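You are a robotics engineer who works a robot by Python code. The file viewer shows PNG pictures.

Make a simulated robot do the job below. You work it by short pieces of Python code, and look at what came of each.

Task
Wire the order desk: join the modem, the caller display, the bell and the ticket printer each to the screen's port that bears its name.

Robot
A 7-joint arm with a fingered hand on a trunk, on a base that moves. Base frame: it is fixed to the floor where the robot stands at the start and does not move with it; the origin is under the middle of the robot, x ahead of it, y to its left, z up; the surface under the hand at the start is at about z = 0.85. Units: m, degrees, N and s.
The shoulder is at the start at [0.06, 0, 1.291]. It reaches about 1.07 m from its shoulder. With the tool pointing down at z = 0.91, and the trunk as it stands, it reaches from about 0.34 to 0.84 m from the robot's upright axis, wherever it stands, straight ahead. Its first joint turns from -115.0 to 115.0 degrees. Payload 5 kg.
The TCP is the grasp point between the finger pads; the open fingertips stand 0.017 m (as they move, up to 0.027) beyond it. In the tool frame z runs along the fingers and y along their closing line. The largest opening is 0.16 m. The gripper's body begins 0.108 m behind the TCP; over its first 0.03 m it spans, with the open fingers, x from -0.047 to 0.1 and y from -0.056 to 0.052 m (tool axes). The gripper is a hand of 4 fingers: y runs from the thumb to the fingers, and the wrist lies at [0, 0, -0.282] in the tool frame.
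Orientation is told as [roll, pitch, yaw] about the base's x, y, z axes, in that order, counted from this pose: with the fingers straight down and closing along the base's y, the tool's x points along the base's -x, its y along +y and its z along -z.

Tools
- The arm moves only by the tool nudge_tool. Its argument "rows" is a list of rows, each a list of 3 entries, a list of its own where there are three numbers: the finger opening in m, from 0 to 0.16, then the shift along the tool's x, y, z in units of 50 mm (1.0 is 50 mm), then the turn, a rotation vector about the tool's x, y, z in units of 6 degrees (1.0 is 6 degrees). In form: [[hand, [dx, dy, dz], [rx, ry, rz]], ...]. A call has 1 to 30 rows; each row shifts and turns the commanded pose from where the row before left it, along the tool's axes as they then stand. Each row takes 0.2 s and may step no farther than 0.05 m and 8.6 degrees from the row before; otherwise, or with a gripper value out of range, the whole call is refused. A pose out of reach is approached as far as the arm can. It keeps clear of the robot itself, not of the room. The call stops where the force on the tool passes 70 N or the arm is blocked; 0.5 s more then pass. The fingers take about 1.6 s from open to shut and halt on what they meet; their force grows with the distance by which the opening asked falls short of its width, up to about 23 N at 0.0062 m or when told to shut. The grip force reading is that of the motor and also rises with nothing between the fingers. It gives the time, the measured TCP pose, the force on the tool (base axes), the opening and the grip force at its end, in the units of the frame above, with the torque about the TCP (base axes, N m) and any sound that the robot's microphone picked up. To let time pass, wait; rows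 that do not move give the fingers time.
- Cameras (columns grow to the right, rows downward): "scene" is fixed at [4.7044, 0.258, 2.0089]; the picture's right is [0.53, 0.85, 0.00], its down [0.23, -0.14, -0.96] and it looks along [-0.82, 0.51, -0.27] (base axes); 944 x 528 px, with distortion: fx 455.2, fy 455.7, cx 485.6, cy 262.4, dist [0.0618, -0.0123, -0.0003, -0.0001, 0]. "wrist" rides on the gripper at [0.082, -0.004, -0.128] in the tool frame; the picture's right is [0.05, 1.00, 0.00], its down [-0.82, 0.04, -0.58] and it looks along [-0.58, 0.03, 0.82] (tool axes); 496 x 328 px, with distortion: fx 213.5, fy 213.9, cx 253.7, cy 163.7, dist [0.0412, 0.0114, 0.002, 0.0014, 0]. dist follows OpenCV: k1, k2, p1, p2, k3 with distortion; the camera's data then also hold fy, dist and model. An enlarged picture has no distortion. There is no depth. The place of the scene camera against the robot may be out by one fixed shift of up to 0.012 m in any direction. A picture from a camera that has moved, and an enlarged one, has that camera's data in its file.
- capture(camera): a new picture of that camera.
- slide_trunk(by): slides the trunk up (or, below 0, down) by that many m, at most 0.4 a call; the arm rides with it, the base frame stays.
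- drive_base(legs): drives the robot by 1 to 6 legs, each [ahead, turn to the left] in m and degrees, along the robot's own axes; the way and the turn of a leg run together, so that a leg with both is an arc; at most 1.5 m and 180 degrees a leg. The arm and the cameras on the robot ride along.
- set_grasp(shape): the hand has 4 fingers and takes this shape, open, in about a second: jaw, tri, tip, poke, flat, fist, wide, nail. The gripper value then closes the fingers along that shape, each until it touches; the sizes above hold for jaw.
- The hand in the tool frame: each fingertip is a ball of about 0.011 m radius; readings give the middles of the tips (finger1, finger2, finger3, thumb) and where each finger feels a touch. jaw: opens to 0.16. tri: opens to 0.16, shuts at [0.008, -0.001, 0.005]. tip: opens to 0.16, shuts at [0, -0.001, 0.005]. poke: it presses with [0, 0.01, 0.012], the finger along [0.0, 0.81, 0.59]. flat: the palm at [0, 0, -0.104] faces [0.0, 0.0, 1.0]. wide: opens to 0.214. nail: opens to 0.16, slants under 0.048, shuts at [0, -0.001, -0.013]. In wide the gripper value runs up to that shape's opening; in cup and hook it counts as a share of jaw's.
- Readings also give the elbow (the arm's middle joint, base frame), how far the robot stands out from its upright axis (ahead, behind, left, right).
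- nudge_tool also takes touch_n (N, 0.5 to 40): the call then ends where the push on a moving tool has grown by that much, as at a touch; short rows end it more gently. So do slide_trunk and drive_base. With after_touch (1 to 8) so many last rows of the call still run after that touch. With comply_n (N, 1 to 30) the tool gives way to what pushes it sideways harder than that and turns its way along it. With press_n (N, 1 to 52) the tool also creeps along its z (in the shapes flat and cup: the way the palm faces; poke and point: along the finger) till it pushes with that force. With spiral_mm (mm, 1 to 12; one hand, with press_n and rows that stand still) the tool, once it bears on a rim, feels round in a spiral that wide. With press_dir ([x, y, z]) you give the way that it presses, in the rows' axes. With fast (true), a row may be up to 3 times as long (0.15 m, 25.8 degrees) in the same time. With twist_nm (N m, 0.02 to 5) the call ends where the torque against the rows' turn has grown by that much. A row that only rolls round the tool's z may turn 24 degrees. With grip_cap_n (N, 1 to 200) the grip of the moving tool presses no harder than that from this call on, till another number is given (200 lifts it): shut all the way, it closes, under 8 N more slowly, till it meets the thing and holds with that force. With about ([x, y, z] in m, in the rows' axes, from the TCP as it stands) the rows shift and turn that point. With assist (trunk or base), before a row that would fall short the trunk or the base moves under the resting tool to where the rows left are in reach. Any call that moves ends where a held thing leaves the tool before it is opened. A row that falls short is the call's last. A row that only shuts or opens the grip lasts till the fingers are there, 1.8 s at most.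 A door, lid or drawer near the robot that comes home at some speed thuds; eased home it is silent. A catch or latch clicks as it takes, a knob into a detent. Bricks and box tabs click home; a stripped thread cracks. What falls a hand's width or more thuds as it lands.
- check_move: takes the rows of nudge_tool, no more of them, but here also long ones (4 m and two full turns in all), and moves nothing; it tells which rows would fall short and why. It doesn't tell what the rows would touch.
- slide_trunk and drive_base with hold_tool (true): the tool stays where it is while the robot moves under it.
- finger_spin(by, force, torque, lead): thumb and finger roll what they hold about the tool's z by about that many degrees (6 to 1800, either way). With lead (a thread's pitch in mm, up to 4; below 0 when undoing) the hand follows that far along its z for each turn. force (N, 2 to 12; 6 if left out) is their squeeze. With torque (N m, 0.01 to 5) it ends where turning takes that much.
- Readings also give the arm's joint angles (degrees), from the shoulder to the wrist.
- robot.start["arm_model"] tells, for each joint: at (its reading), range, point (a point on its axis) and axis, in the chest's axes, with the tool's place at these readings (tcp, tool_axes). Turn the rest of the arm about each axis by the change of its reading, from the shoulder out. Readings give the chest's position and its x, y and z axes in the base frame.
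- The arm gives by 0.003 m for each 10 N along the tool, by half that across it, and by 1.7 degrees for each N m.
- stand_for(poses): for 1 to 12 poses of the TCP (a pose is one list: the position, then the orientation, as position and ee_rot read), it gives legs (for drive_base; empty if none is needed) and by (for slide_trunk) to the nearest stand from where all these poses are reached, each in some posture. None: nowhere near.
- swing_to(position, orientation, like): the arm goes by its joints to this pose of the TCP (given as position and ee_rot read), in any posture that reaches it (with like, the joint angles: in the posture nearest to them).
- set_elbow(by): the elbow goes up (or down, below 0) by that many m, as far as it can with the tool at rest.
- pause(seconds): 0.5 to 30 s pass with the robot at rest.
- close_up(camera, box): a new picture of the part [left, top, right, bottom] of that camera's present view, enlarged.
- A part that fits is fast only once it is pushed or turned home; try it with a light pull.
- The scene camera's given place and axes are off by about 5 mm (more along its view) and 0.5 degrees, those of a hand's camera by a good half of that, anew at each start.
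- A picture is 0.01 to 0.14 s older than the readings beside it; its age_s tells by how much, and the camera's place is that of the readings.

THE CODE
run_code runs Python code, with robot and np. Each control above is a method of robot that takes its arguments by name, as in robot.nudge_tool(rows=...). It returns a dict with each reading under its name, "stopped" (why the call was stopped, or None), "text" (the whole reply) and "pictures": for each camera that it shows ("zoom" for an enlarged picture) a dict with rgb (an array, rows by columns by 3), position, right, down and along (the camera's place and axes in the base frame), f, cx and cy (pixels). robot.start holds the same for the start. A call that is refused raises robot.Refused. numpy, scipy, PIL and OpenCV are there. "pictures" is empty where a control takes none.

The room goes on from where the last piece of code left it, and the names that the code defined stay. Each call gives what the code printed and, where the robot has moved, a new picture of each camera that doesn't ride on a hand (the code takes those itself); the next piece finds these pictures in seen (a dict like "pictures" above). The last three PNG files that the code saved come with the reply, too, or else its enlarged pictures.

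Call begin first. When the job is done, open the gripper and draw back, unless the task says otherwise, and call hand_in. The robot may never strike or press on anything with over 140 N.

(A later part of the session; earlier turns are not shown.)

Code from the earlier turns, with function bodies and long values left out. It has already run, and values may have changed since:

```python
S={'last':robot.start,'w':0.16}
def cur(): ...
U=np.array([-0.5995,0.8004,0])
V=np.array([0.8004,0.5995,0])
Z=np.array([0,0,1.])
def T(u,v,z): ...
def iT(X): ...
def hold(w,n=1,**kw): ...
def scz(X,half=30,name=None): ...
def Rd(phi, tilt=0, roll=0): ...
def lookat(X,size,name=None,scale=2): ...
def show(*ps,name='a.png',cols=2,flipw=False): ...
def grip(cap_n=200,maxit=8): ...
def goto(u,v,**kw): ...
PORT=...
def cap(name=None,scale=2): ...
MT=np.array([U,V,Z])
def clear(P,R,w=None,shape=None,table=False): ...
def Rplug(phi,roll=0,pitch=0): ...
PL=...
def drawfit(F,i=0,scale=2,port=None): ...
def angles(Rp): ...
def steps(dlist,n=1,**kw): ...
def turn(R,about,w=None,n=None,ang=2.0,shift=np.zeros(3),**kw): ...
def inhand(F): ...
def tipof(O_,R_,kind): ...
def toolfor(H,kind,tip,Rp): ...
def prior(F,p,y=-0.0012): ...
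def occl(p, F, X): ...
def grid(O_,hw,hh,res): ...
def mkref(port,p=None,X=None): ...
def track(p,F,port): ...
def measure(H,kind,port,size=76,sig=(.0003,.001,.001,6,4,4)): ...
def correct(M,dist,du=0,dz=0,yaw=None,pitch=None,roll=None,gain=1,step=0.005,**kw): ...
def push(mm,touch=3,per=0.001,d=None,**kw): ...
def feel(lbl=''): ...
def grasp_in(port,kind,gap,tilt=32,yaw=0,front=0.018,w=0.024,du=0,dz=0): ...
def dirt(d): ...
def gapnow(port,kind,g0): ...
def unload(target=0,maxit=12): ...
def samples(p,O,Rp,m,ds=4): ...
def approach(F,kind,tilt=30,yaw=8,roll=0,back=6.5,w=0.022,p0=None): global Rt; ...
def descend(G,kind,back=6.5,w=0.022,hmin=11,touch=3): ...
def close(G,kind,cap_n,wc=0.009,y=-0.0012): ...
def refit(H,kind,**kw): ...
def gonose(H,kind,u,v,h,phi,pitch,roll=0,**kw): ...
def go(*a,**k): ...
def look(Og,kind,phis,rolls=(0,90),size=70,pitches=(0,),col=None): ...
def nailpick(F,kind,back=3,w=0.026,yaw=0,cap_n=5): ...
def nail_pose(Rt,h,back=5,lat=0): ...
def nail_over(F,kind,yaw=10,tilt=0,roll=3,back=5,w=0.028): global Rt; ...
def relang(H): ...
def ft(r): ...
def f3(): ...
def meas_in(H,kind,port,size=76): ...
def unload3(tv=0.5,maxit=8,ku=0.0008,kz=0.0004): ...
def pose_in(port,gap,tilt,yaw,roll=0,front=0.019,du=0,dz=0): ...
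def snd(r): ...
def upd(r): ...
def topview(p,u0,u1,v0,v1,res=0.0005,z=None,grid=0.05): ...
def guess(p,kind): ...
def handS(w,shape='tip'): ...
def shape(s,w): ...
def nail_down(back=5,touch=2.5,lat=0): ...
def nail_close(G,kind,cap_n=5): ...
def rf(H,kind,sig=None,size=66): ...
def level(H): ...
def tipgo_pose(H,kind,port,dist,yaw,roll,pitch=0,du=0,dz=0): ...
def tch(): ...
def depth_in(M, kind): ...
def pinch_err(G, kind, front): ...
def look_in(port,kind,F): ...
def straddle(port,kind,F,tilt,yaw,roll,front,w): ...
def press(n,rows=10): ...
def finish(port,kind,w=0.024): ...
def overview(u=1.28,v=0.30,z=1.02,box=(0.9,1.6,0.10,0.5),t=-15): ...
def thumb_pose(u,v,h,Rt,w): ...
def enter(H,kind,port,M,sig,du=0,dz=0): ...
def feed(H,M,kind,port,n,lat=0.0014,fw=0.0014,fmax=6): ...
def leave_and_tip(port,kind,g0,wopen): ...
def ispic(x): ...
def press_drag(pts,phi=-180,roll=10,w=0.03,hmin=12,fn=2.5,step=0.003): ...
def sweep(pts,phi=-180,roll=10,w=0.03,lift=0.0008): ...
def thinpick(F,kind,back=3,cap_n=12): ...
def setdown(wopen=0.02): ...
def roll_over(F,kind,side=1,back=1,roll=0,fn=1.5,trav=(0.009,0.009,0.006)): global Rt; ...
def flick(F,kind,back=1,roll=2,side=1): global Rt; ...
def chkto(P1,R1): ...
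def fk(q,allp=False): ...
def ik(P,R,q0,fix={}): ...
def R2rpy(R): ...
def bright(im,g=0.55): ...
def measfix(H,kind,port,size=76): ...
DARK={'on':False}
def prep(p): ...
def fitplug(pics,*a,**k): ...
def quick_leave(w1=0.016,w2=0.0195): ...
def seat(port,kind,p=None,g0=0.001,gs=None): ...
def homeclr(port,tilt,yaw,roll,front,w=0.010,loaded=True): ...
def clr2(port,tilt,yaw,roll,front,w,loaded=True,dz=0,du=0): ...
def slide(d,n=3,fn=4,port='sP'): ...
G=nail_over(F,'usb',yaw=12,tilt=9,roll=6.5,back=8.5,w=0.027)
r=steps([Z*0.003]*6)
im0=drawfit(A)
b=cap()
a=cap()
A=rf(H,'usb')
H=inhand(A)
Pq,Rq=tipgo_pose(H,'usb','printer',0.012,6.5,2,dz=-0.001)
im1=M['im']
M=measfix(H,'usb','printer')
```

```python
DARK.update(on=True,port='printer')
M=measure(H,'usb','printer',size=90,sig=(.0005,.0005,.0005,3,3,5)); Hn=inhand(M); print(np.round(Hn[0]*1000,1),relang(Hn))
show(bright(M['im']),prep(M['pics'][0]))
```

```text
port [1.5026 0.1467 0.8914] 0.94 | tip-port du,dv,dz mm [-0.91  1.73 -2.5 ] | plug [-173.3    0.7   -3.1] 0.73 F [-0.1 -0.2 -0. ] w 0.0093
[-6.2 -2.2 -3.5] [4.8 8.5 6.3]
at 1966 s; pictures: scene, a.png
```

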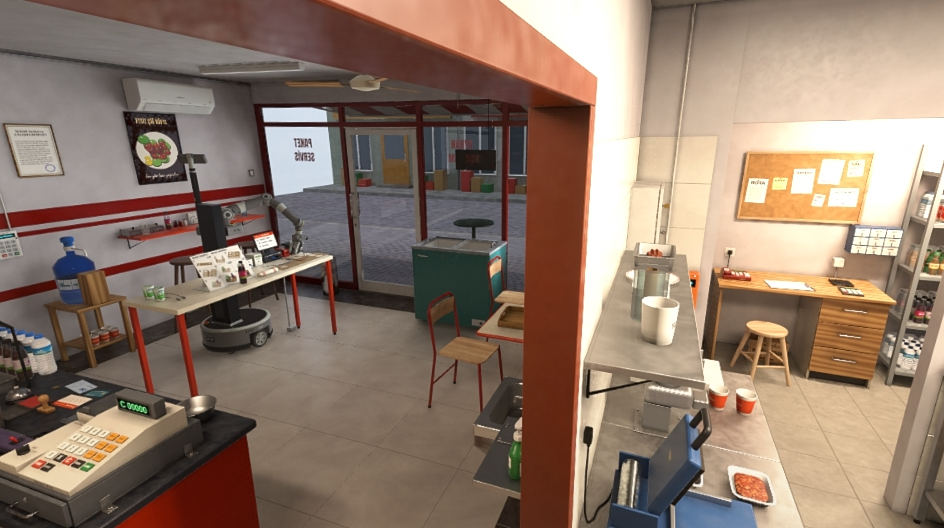

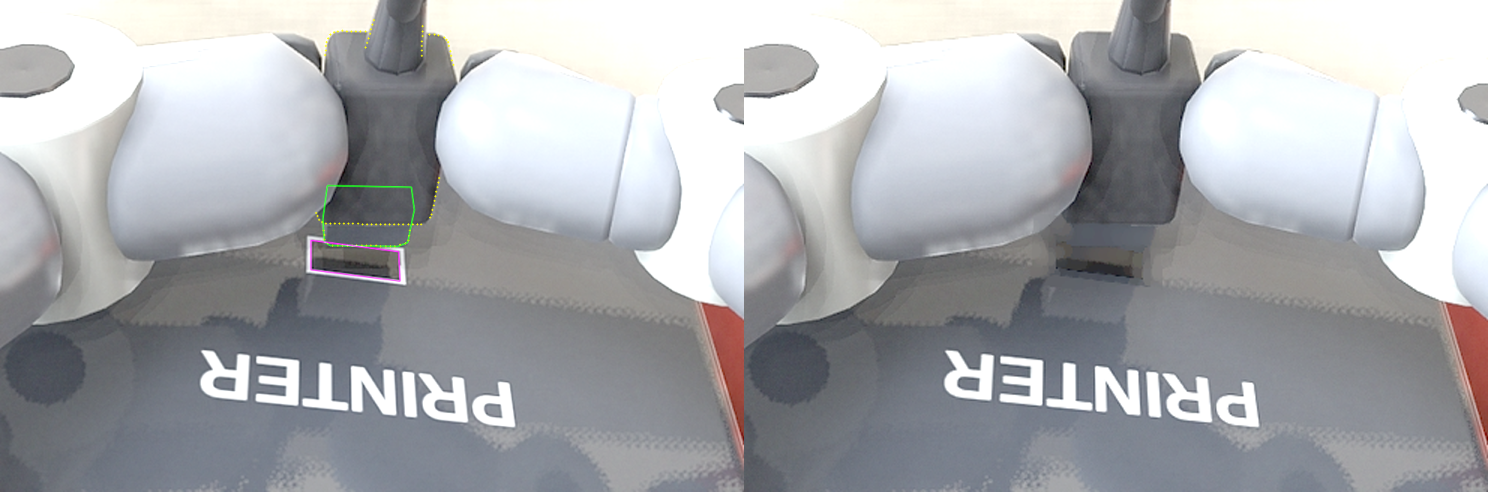

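```python
H=Hn
correct(M,0.0015,du=-0.0003,dz=-0.0015,roll=0.5,step=0.002)
z1=lookat(M['tip'],36)
r=push(7,3); print(tch(),r['width'],f3())
M3=meas_in(H,'usb','printer'); depth_in(M3,'usb'); z2=lookat(M3['tip'],36)
show(bright(z1['rgb']),bright(z2['rgb']),bright(M3['im']))
```

```text
push [ 2.2 -6.1  0. ] F [0.6 0.2 0.6] stopped in row 7: the force on the tool  | sound: []
[None, [1, 8, -9], None, [-2, -9, -9]] 0.0095 f3 uvz [1.4066 0.1604 0.8961] tool [-29.6  94.6   5. ] touch [None, [0.0011, 0.0076, -0.0088], None, [-0.0023, -0.0091, -0.009]]
tip-port [-0.8 -3.7 -1.4] 0.98 plug [-172.    -0.1   -3.1] 0.71 inhand [-6. -2. -3.] [3.5 7.7 9.6] F [0.  0.5 0.1] w 0.0095 
  gap 6.5 depth 2.5 rayshift -2.0
at 1969 s; pictures: scene, a.png
```

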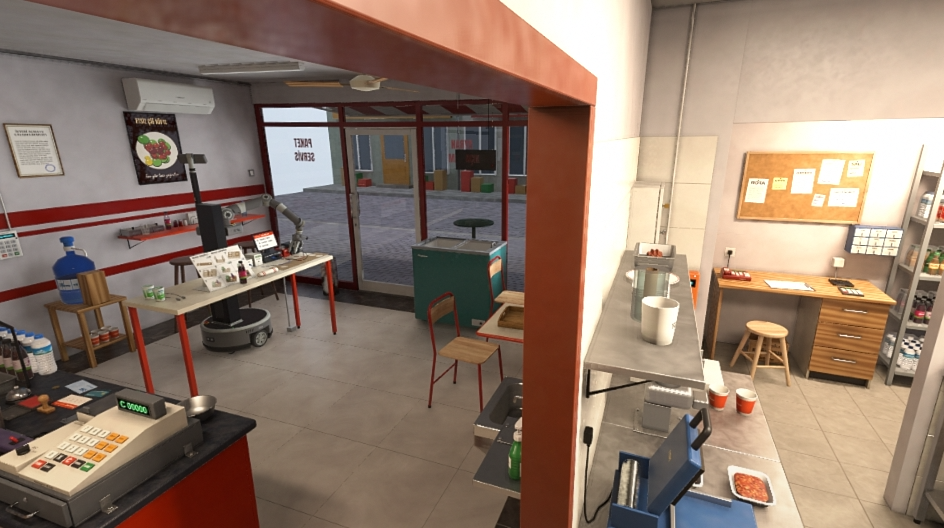

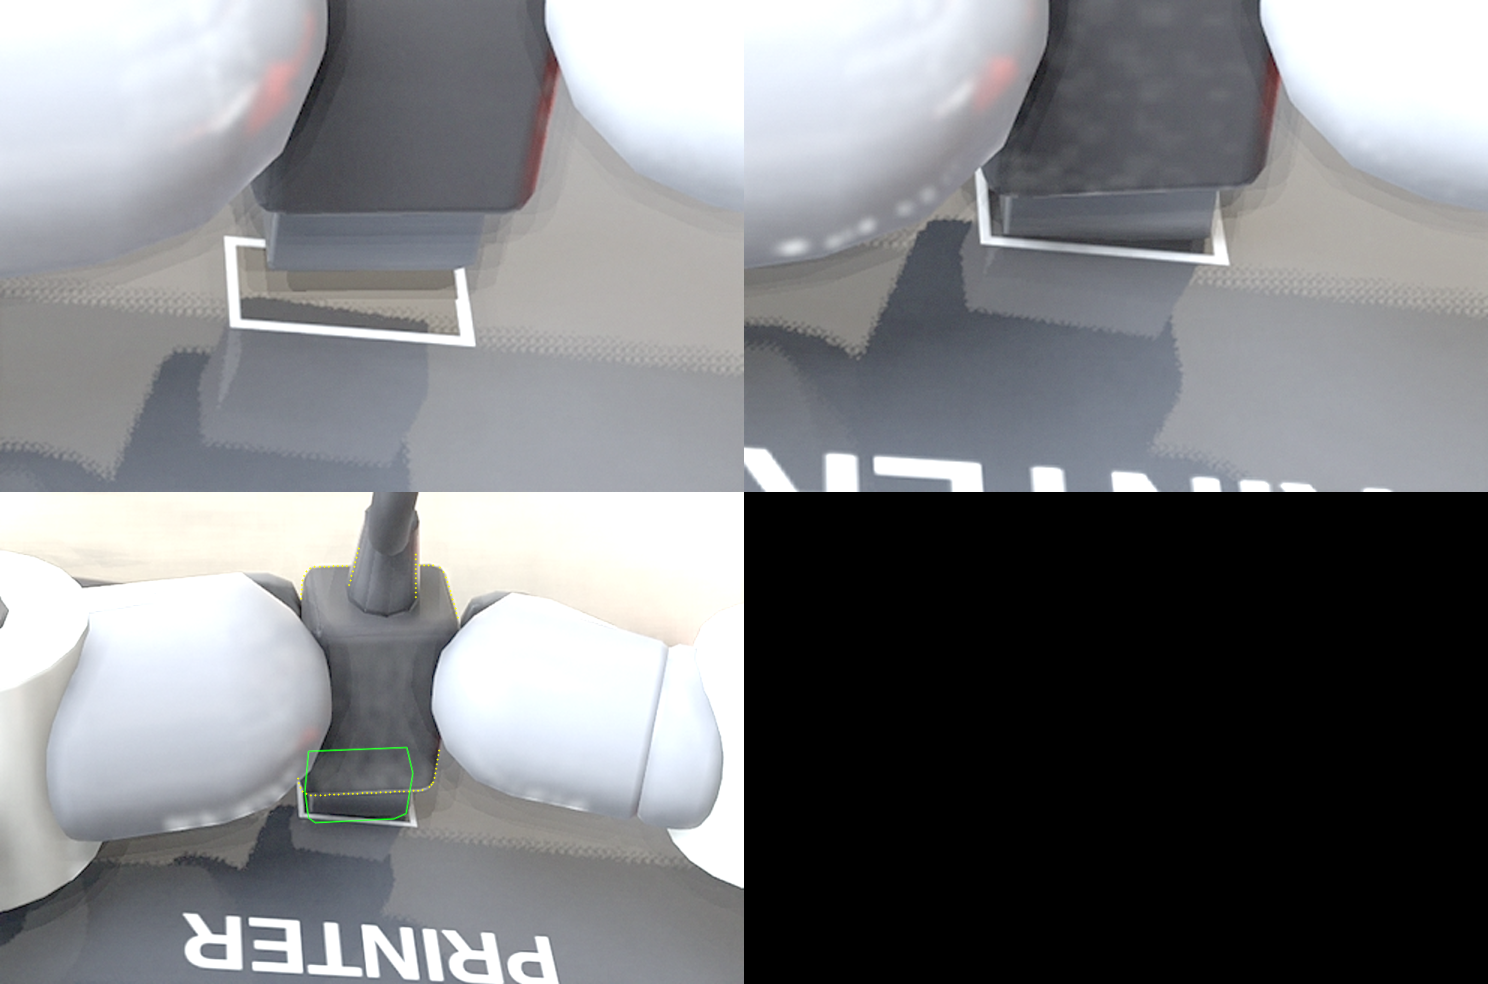

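```python
H=inhand(M3); ims=[]
for d in (-U*0.0018-V*0.0012, -U*0.0014-V*0.0014, -U*0.0006-V*0.0015):
    steps([d/3]*3); M3=meas_in(H,'usb','printer'); g=depth_in(M3,'usb'); ims.append(bright(M3['im'])); print(np.round(S['last']['ft_torque'],2),tch())
    if abs(MT@S['last']['mean force']).max()>6 or tch()[2] is not None or g<0.0045: break
    H=inhand(M3)
show(*ims)
```

```text
tip-port [-1.  -3.7 -1. ] 0.98 plug [-173.4   -0.5   -3.5] 0.77 inhand [-6.  -2.3 -2.8] [ 4.9  7.5 10. ] F [ 2.3  2.6 -0.2] w 0.0095 
  gap 6.2 depth 2.8 rayshift -1.5
[-0.01  0.01 -0.07] [None, [2, 7, -10], None, [-4, -10, -7]]
tip-port [-0.9 -3.6 -0.9] 0.97 plug [-174.3    1.3   -1.6] 0.87 inhand [-5.6 -3.  -2.4] [5.9 9.1 8. ] F [3.7 4.9 0.8] w 0.0096 
  gap 6.2 depth 2.8 rayshift -1.3
[-0.03  0.02 -0.07] [None, [1, 6, -9], None, [-3, -11, -6]]
tip-port [-0.8 -3.8 -0.9] 0.96 plug [-175.1   -0.2   -1. ] 0.76 inhand [-5.3 -3.  -2.1] [6.5 7.6 7.6] F [3.4 6.3 1. ] w 0.01 
  gap 5.9 depth 3.1 rayshift -1.3
[-0.04  0.02 -0.03] [None, [0, 6, -9], None, [-3, -11, -7]]
at 1973 s; pictures: scene, a.png
```

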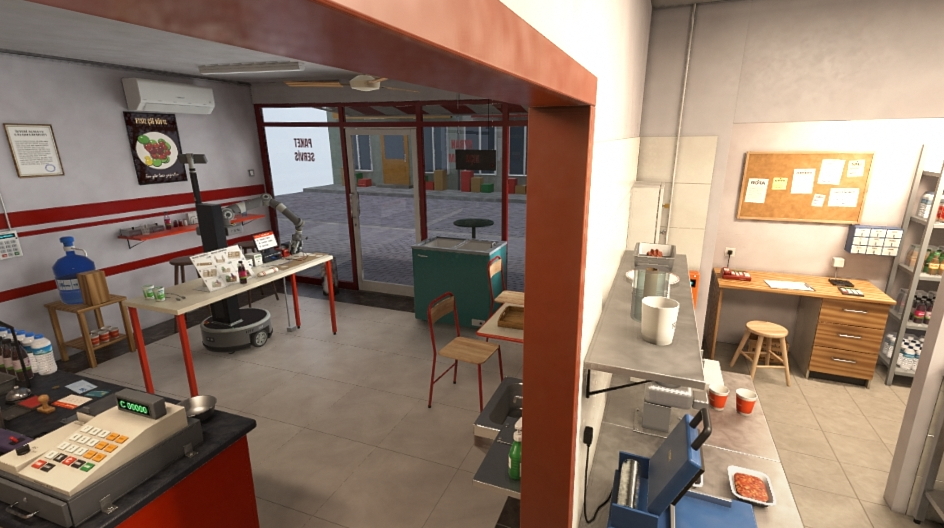

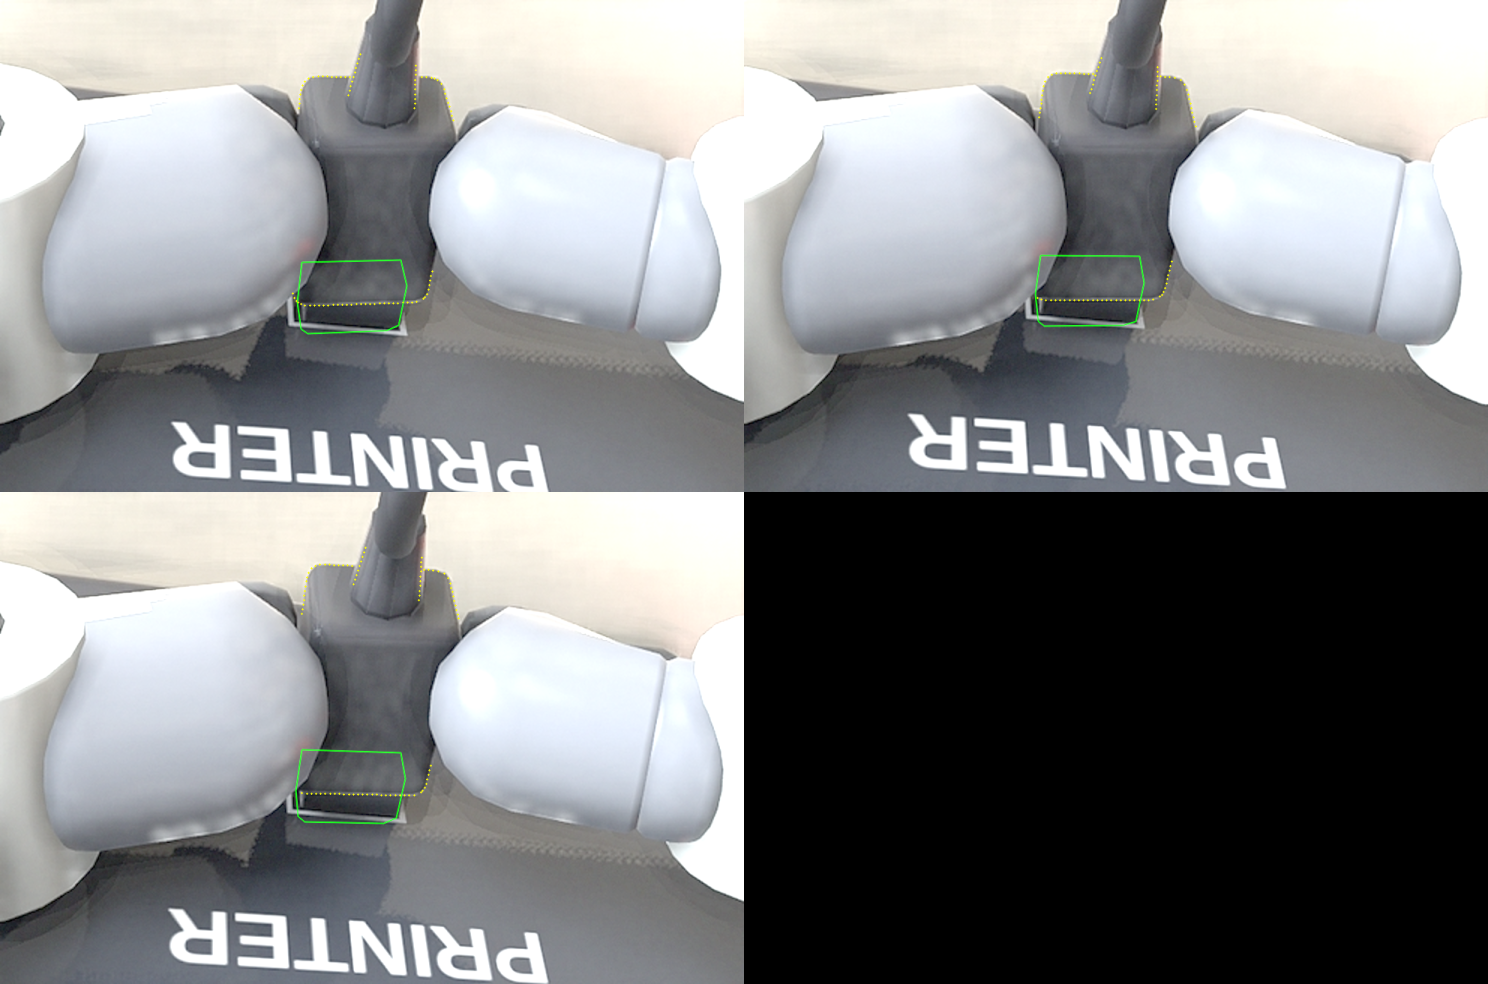

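```python
H=inhand(M3); ims=[]
for d in (-Z*0.001-V*0.0005, -U*0.0008+Z*0.0005-V*0.001):
    steps([d/2]*2); M3=meas_in(H,'usb','printer'); g=depth_in(M3,'usb'); ims.append(bright(M3['im'])); print(np.round(S['last']['ft_torque'],2),tch(),f3())
    if abs(MT@S['last']['mean force']).max()>8 or tch()[2] is not None: break
show(*ims)
```

```text
tip-port [-1.1 -4.9 -1.4] 0.98 plug [-174.9   -3.9   -1. ] 0.77 inhand [-4.7 -3.1 -1.9] [5.8 3.9 7.9] F [4.1 5.5 1.4] w 0.0098 f3
  gap 5.5 depth 3.5 rayshift -2.4
[-0.07  0.02 -0.05] [None, [1, 6, -8], [-37, 104, 12], [-4, -11, -7]] f3 uvz [1.4026 0.159  0.8964] tool [-29.6  94.6   5. ] touch [None, [0.0013, 0.0063, -0.0081], [-0.0366, 0.1042, 0.0117], [-0.0035, -0.0112, -0.0068]]
at 1974 s; pictures: scene, a.png
```

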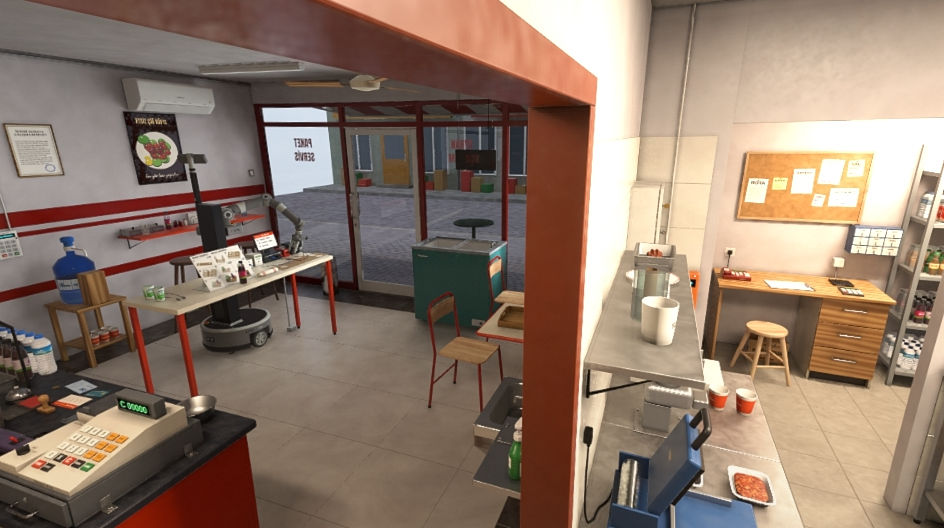

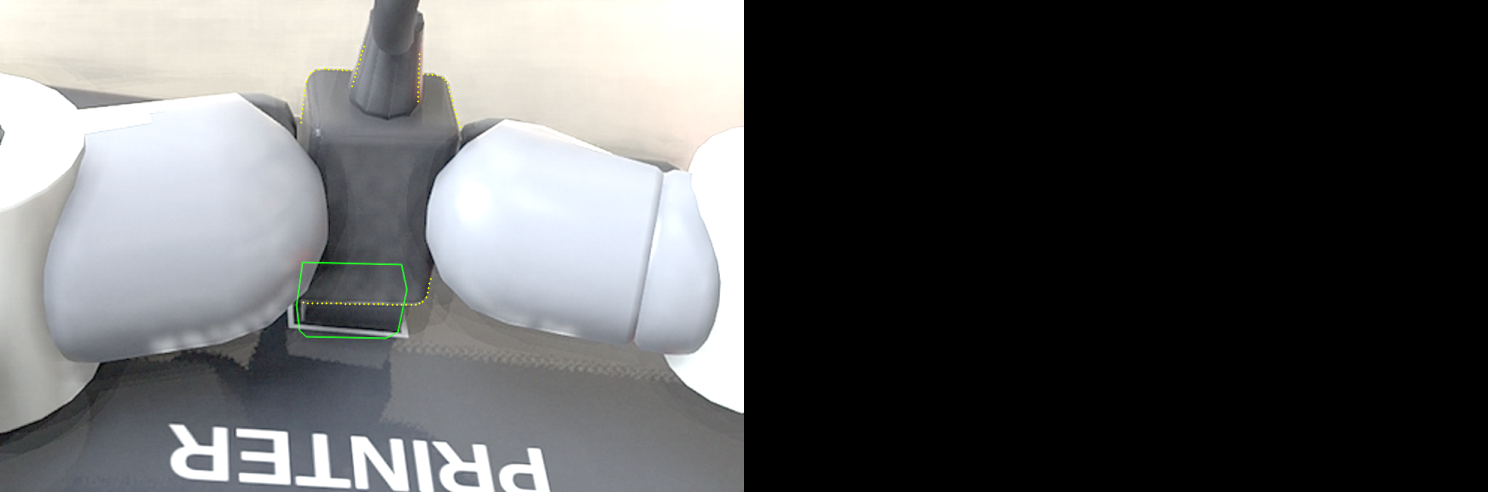

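```python
steps([U*0.0008+Z*0.0005]*2); f=feel()
if f[0]>2.2: steps([U*0.0005]*2); f=feel()
print(tch())
quick_leave(0.0155,0.0195)
a=lookat(T(*PORT['printer'])+V*0.015,76)
show(bright(a['rgb']),cap())
```

```text
TCP [1.5014 0.1675 0.8867] F [2.9 3.6 0.2] []
 TCP [1.5024 0.1674 0.8867] F [1.6 2.4 0.5] []
[None, [3, 6, -6], [-40, 93, 6], [-4, -11, -4]]
w 0.0142 g 0.1 f1 [29.9, 94.1, 4.1] f2 [0.4, 16.0, -12.6] f3 [-29.6, 94.6, 5.0] th [0.4, -22.0, -14.1] [None, None, [-40, 85, -22], None]
None w 0.0204 g 0.1 f1 [30.0, 124.0, -14.6] f2 [-0.5, 20.7, -11.7] f3 [-29.7, 123.2, -13.6] th [-0.8, -22.5, -13.4] [None, None, None, None] [-0.3 -1.2  1. ]
at 1980 s; pictures: scene, a.png
```

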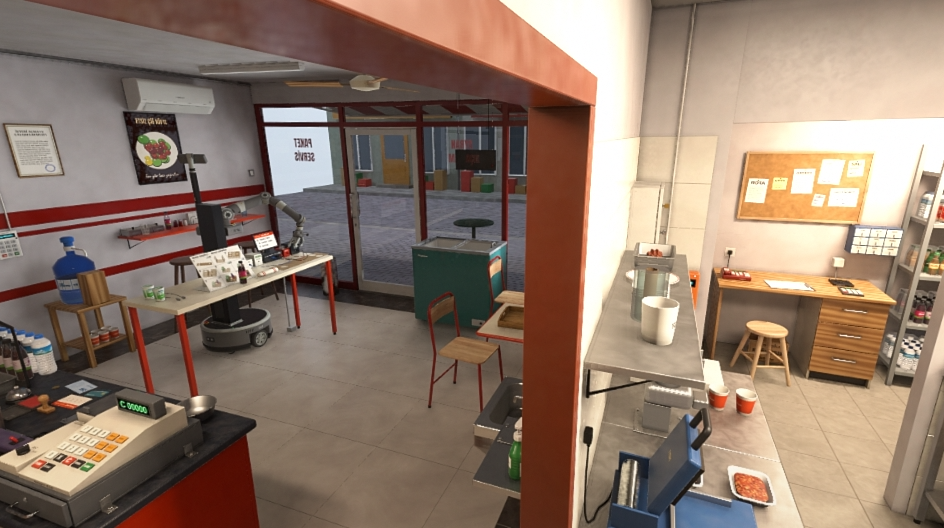

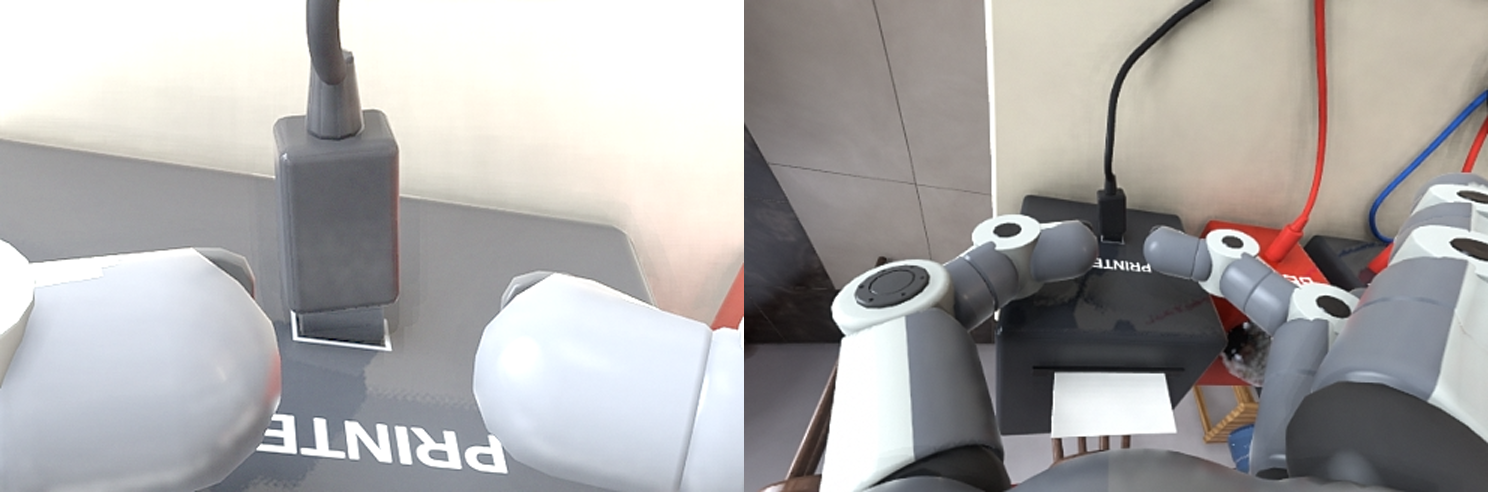

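```python
u=PORT['printer'][0]
go(u+0.003,0.225,0.95,Rd(-178,5),margin=0.002,ang=5)
shape('tip',0.04)
go(u,0.212,0.927,Rd(-180,-3),margin=0.003); upd(robot.pause(seconds=0.5))
m=PL['usb']; p=lookat(T(*PORT['printer'])+V*0.014+Z*0.003,64); S['notongue']=True
Fs=[fitplug([p],T(*PORT['printer'])+V*(m['L']/2+g)+U*np.tan(np.radians(yw))*0.019,Rplug(-180+yw),'usb',sig=(.003,.001,.0008,4,4,4),rngs=(8,6,4,3,2,2)) for g in(0.0045,0.006,0.0075) for yw in(6,11,16)]
F=max(Fs,key=lambda f:f['score']); F['im']=drawfit(F); S['notongue']=False
X,s_=track(p,F,'printer'); w=F['O']-p['position']; w/=np.linalg.norm(w); a=F['R'][:,0]; t,l=np.linalg.lstsq(np.c_[w,a],X-F['O'],rcond=None)[0]
F['gap']=l-m['L']/2; F['X']=X; F['Oc']=F['O']+w*t; print(F['gap'],t,angles(F['R']),F['score'],iT(F['Oc']))
show(bright(F['im']),cap())
```

```text
go [1.5032 0.2264 0.9504] clr 0.0168 thumb printer F [0.8, 0.1, -0.4] J [25, 66, -49, 81, 34, 75, 71]  
tip 0.0407
go [1.5037 0.2127 0.9266] clr 0.0229 f3 bell F [0.0, -0.5, 0.1] J [18, 66, -50, 91, 45, 60, 74]  
0.006967337901981707 -0.0025805086234987323 [-166.7   -4.8   -3.9] 0.6657169 [1.5066 0.1658 0.8906]
at 1987 s; pictures: scene, a.png
```

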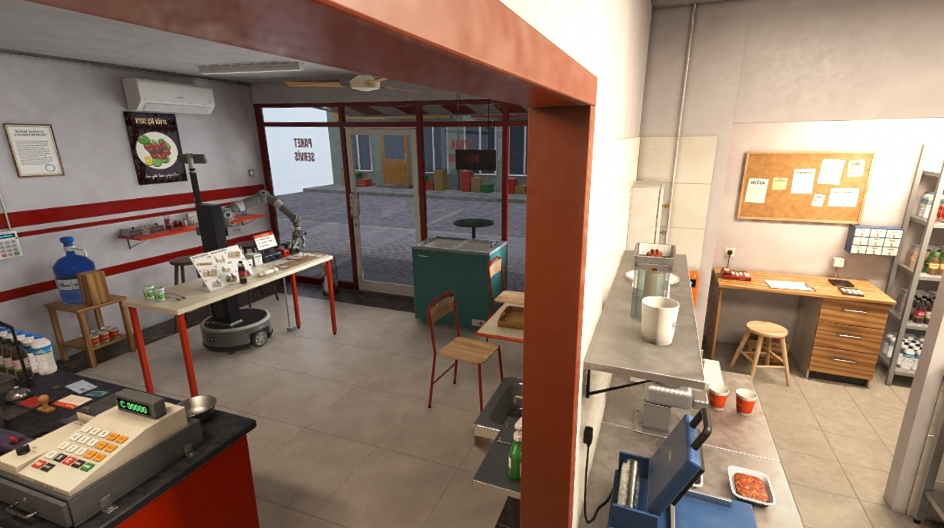

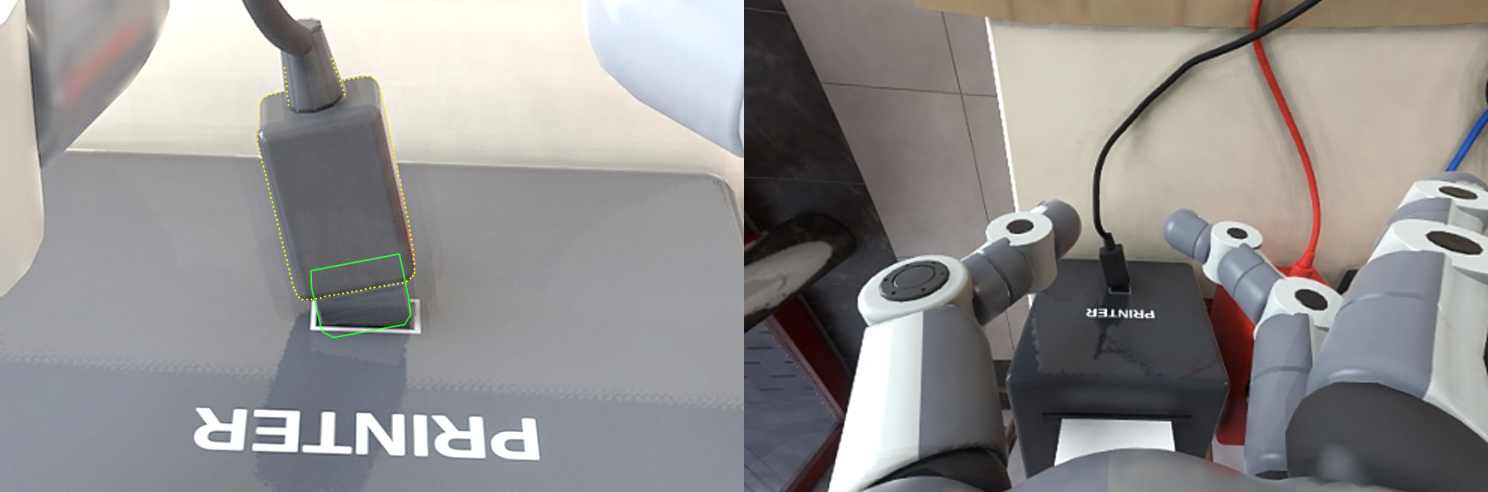

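```python
G=straddle('printer','usb',F,tilt=44,yaw=20,roll=-2,front=0.019,w=0.028)
print(tch())
G=look_in('printer','usb',G); print(np.round(MT@pinch_err(G,'usb',0.019)*1000,1))
show(bright(G['im']),cap())
```

```text
home clearance [(-0.0021, 'thumb', 'printer'), (0.0056, 'f1', 'table'), (0.0101, 'f3', 'plug_bell')]
go [1.5074 0.1827 0.9261] clr 0.0081 thumb printer F [0.7, -0.1, -1.0] J [52, 96, -34, 14, -19, 152, 37]  
go [1.5072 0.1777 0.9047] clr 0.0043 thumb printer F [-0.4, -0.2, 1.0] J [52, 97, -31, 14, -18, 149, 40]  
plug [1.5075 0.1664 0.8893] [-165.7   -7.3   -2.7] 0.55 0.92 ray -2.7 port [1.5025 0.1467 0.8916]
move [  2.   -1.6 -12.3]
plug [1.5067 0.1664 0.889 ] [-165.6   -7.7   -1.9] 0.49 0.95 ray -2.6 port [1.5019 0.1467 0.8914]
rest [-0.2  2.6 -2.1] [None, None, None, [-8, -29, 19]]
[None, None, None, None]
plug [1.5076 0.1664 0.8889] [-165.7   -7.6   -2. ] 0.50 0.97 ray -3.4 port [1.5027 0.1467 0.8912]
[ 1.4  1.2 -0.4]
at 1998 s; pictures: scene, a.png
```

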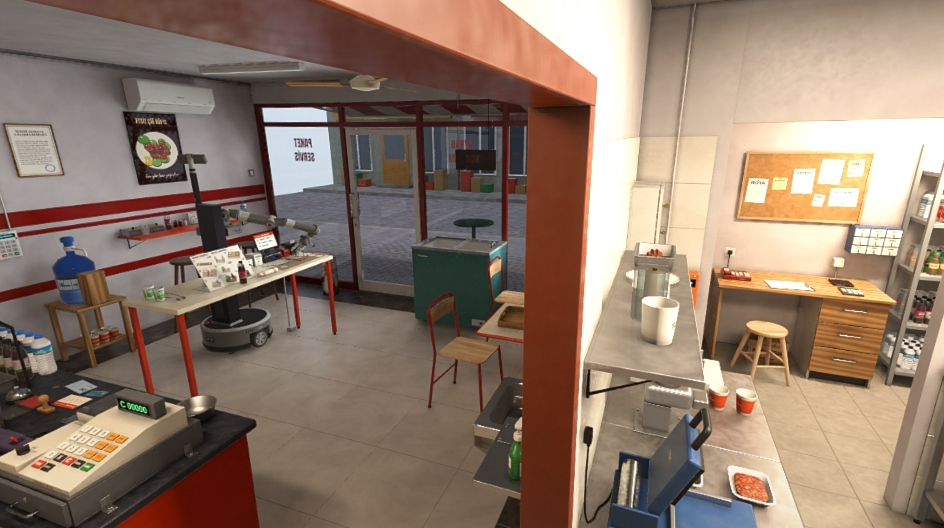

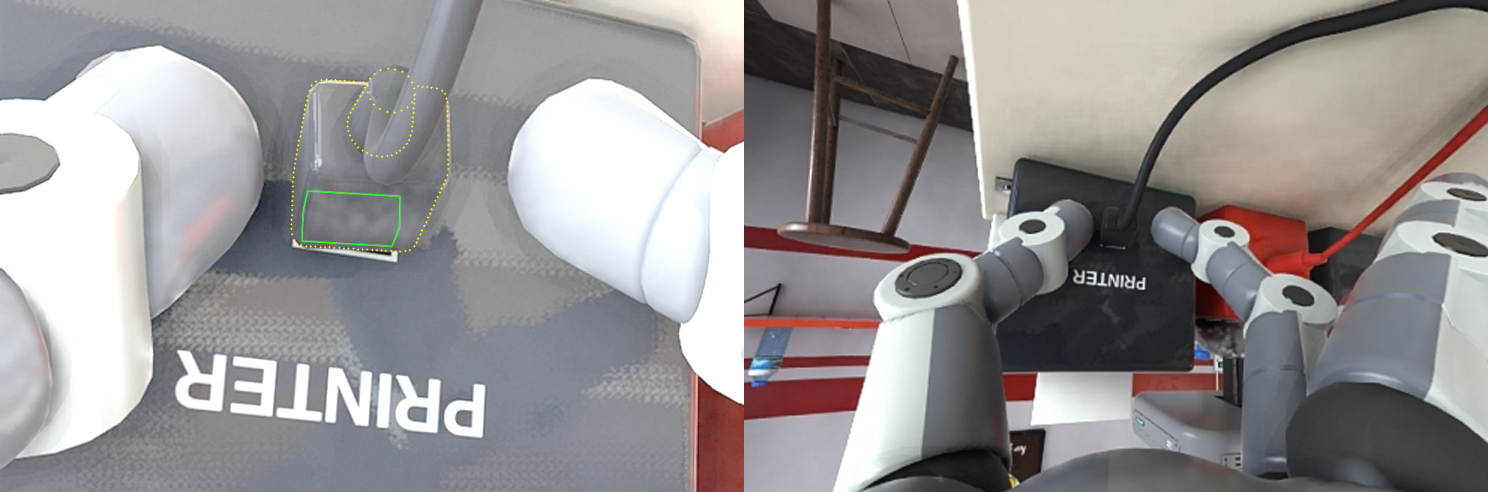

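```python
steps([(U*0.0014+V*0.001-Z*0.0005)/2]*2); hold(0.02,3)
r=grip(200); print(np.round(MT@r['contact_force'],1))
G2=look_in('printer','usb',G); P,R=cur(); H=(R.T@(G2['Oc']-P),R.T@G2['R']); print(np.round(H[0]*1000,1),relang(H))
a_=angles(G2['R']); Rn=Rplug(-180+3.5,0,-1)@G2['R'].T@R
ab=H[0]+H[1]@np.array([PL['usb']['L']/2+0.0075,0,0])
r=turn(Rn,ab,ang=1.5,shift=V*0.0); print(r['stopped'],np.round(MT@r['contact_force'],1),tch(),r['joint angles'])
M2=measfix(H,'usb','printer',80)
show(bright(G2['im']),bright(M2['im']))
```

```text
grip 0.0123 23.2 [[0.0303, 0.0954, 0.0036], [0.0004, 0.015, 0.0057], [-0.0302, 0.0941, 0.005], [0.0001, -0.0173, 0.0043]] [None, [0.001, 0.0087, 0.0054], None, [-0.0006, -0.0078, 0.0048]]
[ 0.5 -0.3 -1.3]
plug [1.5061 0.1664 0.8893] [-167.3   -6.4   -4.7] 0.43 0.93 ray -2.4 port [1.5029 0.1467 0.8912]
[-4.4 -0.9  7.8] [ 7.4 36.5  3.8]
None [ 1.1  4.5 -0.5] [None, [0, 8, 5], None, [0, -8, 5]] [71.1, 88.9, 45.9, 40.5, -72.2, 117.9, 87.7]
port [1.502  0.1467 0.8907] 0.91 | tip-port du,dv,dz mm [-1.28 -0.48  0.27] | plug [-176.4   -1.     0. ] 0.29 F [0.4 4.7 0.1] w 0.0124
at 2006 s; pictures: scene, a.png
```

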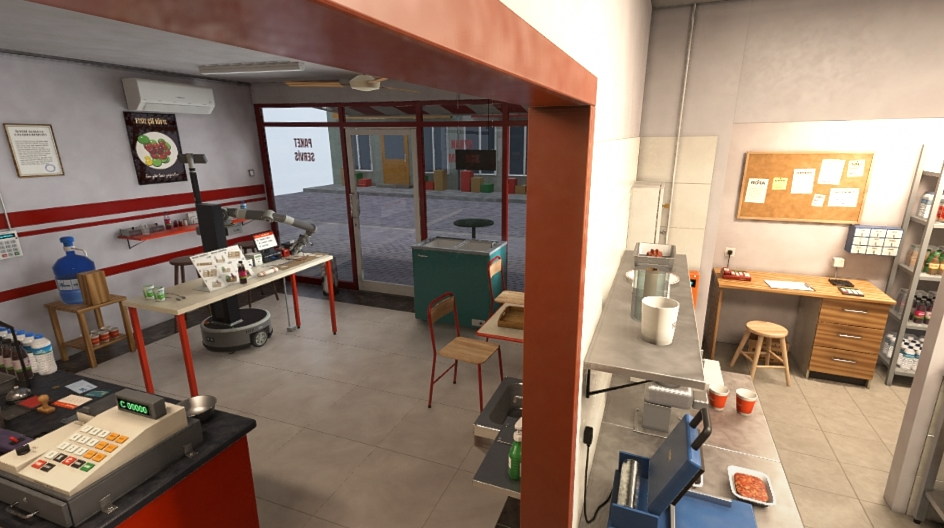

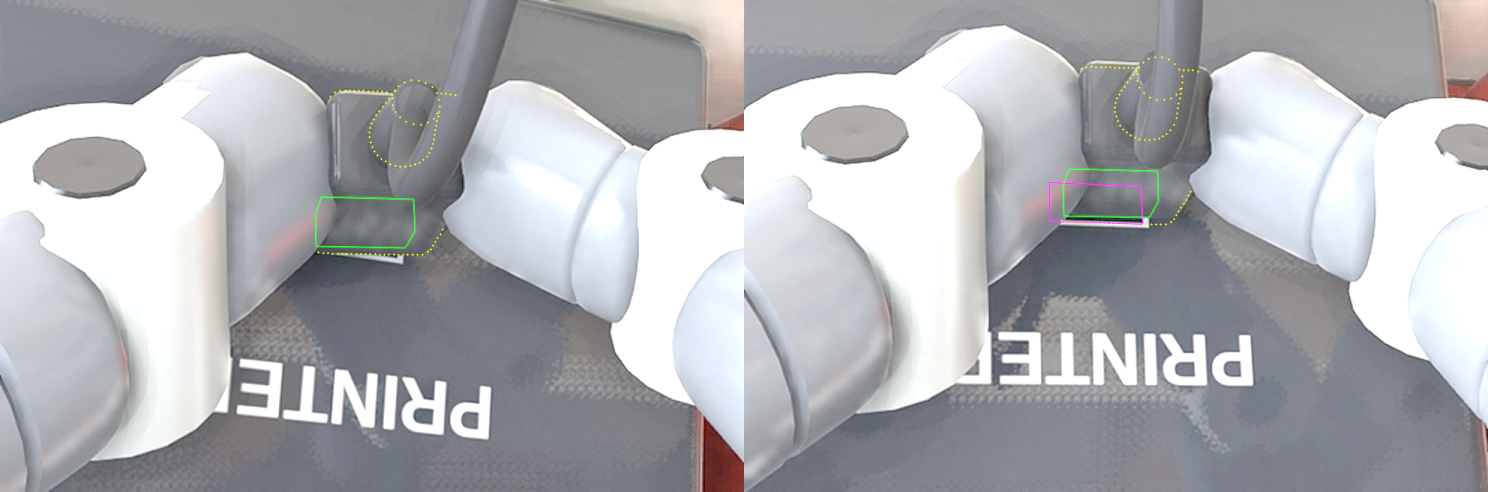

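```python
r=steps([V*0.002]*6); r=steps([V*0.006+Z*0.003]*6); print(tch(),r['width'])
go(1.50,0.25,0.925,Rd(-169,8,0),step=0.008,ang=3,margin=0.003)
goto(1.13,-0.268,hold_tool=True); print(S['last']['joint angles'],tch())
DARK['on']=False
A=rf(H,'usb',sig=(.001,.001,.001,5,5,5),size=60); H2=inhand(A)
print('tip',np.round(tipof(*H,'usb')*1000,1),np.round(tipof(*H2,'usb')*1000,1))
show(bright(drawfit(A)),cap())
```

```text
[None, [0, 8, 5], None, [-1, -9, 5]] 0.0124
go [1.5014 0.2498 0.9237] clr 0.0313 f3 plug_bell F [0.1, -0.6, 0.0] J [25, 78, -61, 72, 41, 90, 54]  
legs [[0.0, -1.583], [0.06, 0.0]] None
TCP uvz [1.5017 0.25   0.9236] robot uv [ 1.1306 -0.2698] hd 126.1
[24.5, 75.4, -60.3, 81.3, 41.8, 85.3, 47.6] [None, [0, 9, 5], None, [0, -8, 4]]
inhand [-4.  -0.3  8.6] [ 5.6 37.   2.8] 0.55 w 0.012 g 23.1
tip [-21.8  -3.7  20.5] [-21.3  -2.4  21.5]
at 2018 s; pictures: scene, a.png
```

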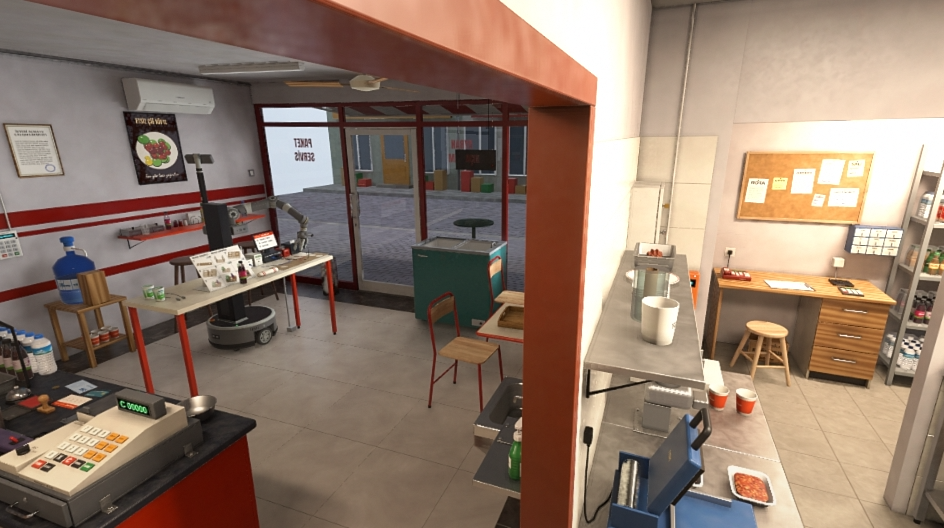

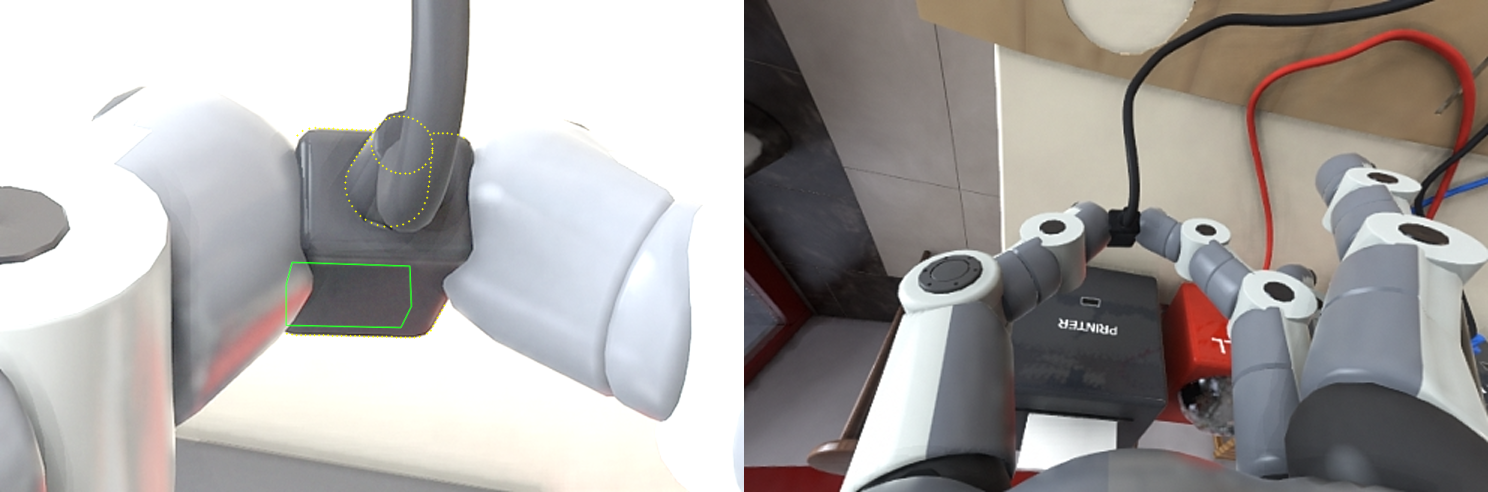

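```python
H=H2
Pq,Rq=tipgo_pose(H,'usb','printer',0.03,2.5,0,dz=0.004); go(*iT(Pq),Rq,step=0.008,ang=3,margin=0.002)
M=measfix(H,'usb','printer',90)
correct(M,0.007,touch_n=3,step=0.003); M=measfix(H,'usb','printer',80); im1=M['im']
correct(M,0.0025,dz=-0.0002,touch_n=3,step=0.002); M=measfix(H,'usb','printer',80)
if np.hypot(M['e'][0],M['e'][2]+0.0002)>0.0005:
    correct(M,0.002,dz=-0.0002,step=0.002); M=measfix(H,'usb','printer',80)
r=push(7,4); r=press(5,6)
M2=measfix(H,'usb','printer',80); print(f3())
show(bright(im1),bright(M['im']),bright(M2['im']),bright(lookat(M2['tip'],50)['rgb']))
```

```text
go [1.5035 0.2086 0.9006] clr 0.0202 f3 plug_bell F [1.1, -1.1, -0.2] J [42, 86, -49, 48, 12, 125, 48]  
port [1.5023 0.1467 0.8914] 0.90 | tip-port du,dv,dz mm [-0.25 31.07  5.03] | plug [-177.9    0.     0. ] 0.29 F [ 0.3 -0.2  0. ] w 0.012
port [1.5029 0.1467 0.8908] 0.96 | tip-port du,dv,dz mm [ 0.41  5.8  -0.25] | plug [-177.3    0.1    0.1] 0.35 F [-0.3  0.  -0.5] w 0.012
port [1.5025 0.1467 0.8918] 0.94 | tip-port du,dv,dz mm [-1.12  1.85 -0.93] | plug [-177.3    0.1    0.1] 0.31 F [-0.1  0.1 -0.1] w 0.012
port [1.5027 0.1467 0.8918] 0.94 | tip-port du,dv,dz mm [0.48 2.59 0.17] | plug [-177.4   -0.1    0.1] 0.32 F [ 0.3  0.3 -0.1] w 0.012
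push [-1.6 -5.2  0.3] F [ 0.8  3.5 -0.1]  | sound: []
press 5 None [-0.1  4.5 -0.6] [1.5044 0.1744 0.8967] w 0.0121 [None, [0, 8, 5], None, [-1, -8, 4]] []
port [1.502  0.1467 0.8914] 0.93 | tip-port du,dv,dz mm [ 0.28 -2.87  0.71] | plug [-177.2    0.2    0.1] 0.16 F [ 0.1  4.  -0.3] w 0.0121
f3 uvz [1.4082 0.1611 0.9156] tool [-30.2  94.1   5. ] touch [None, [-0.0003, 0.008, 0.0048], None, [-0.0003, -0.0078, 0.0043]]
at 2029 s; pictures: scene, a.png
```

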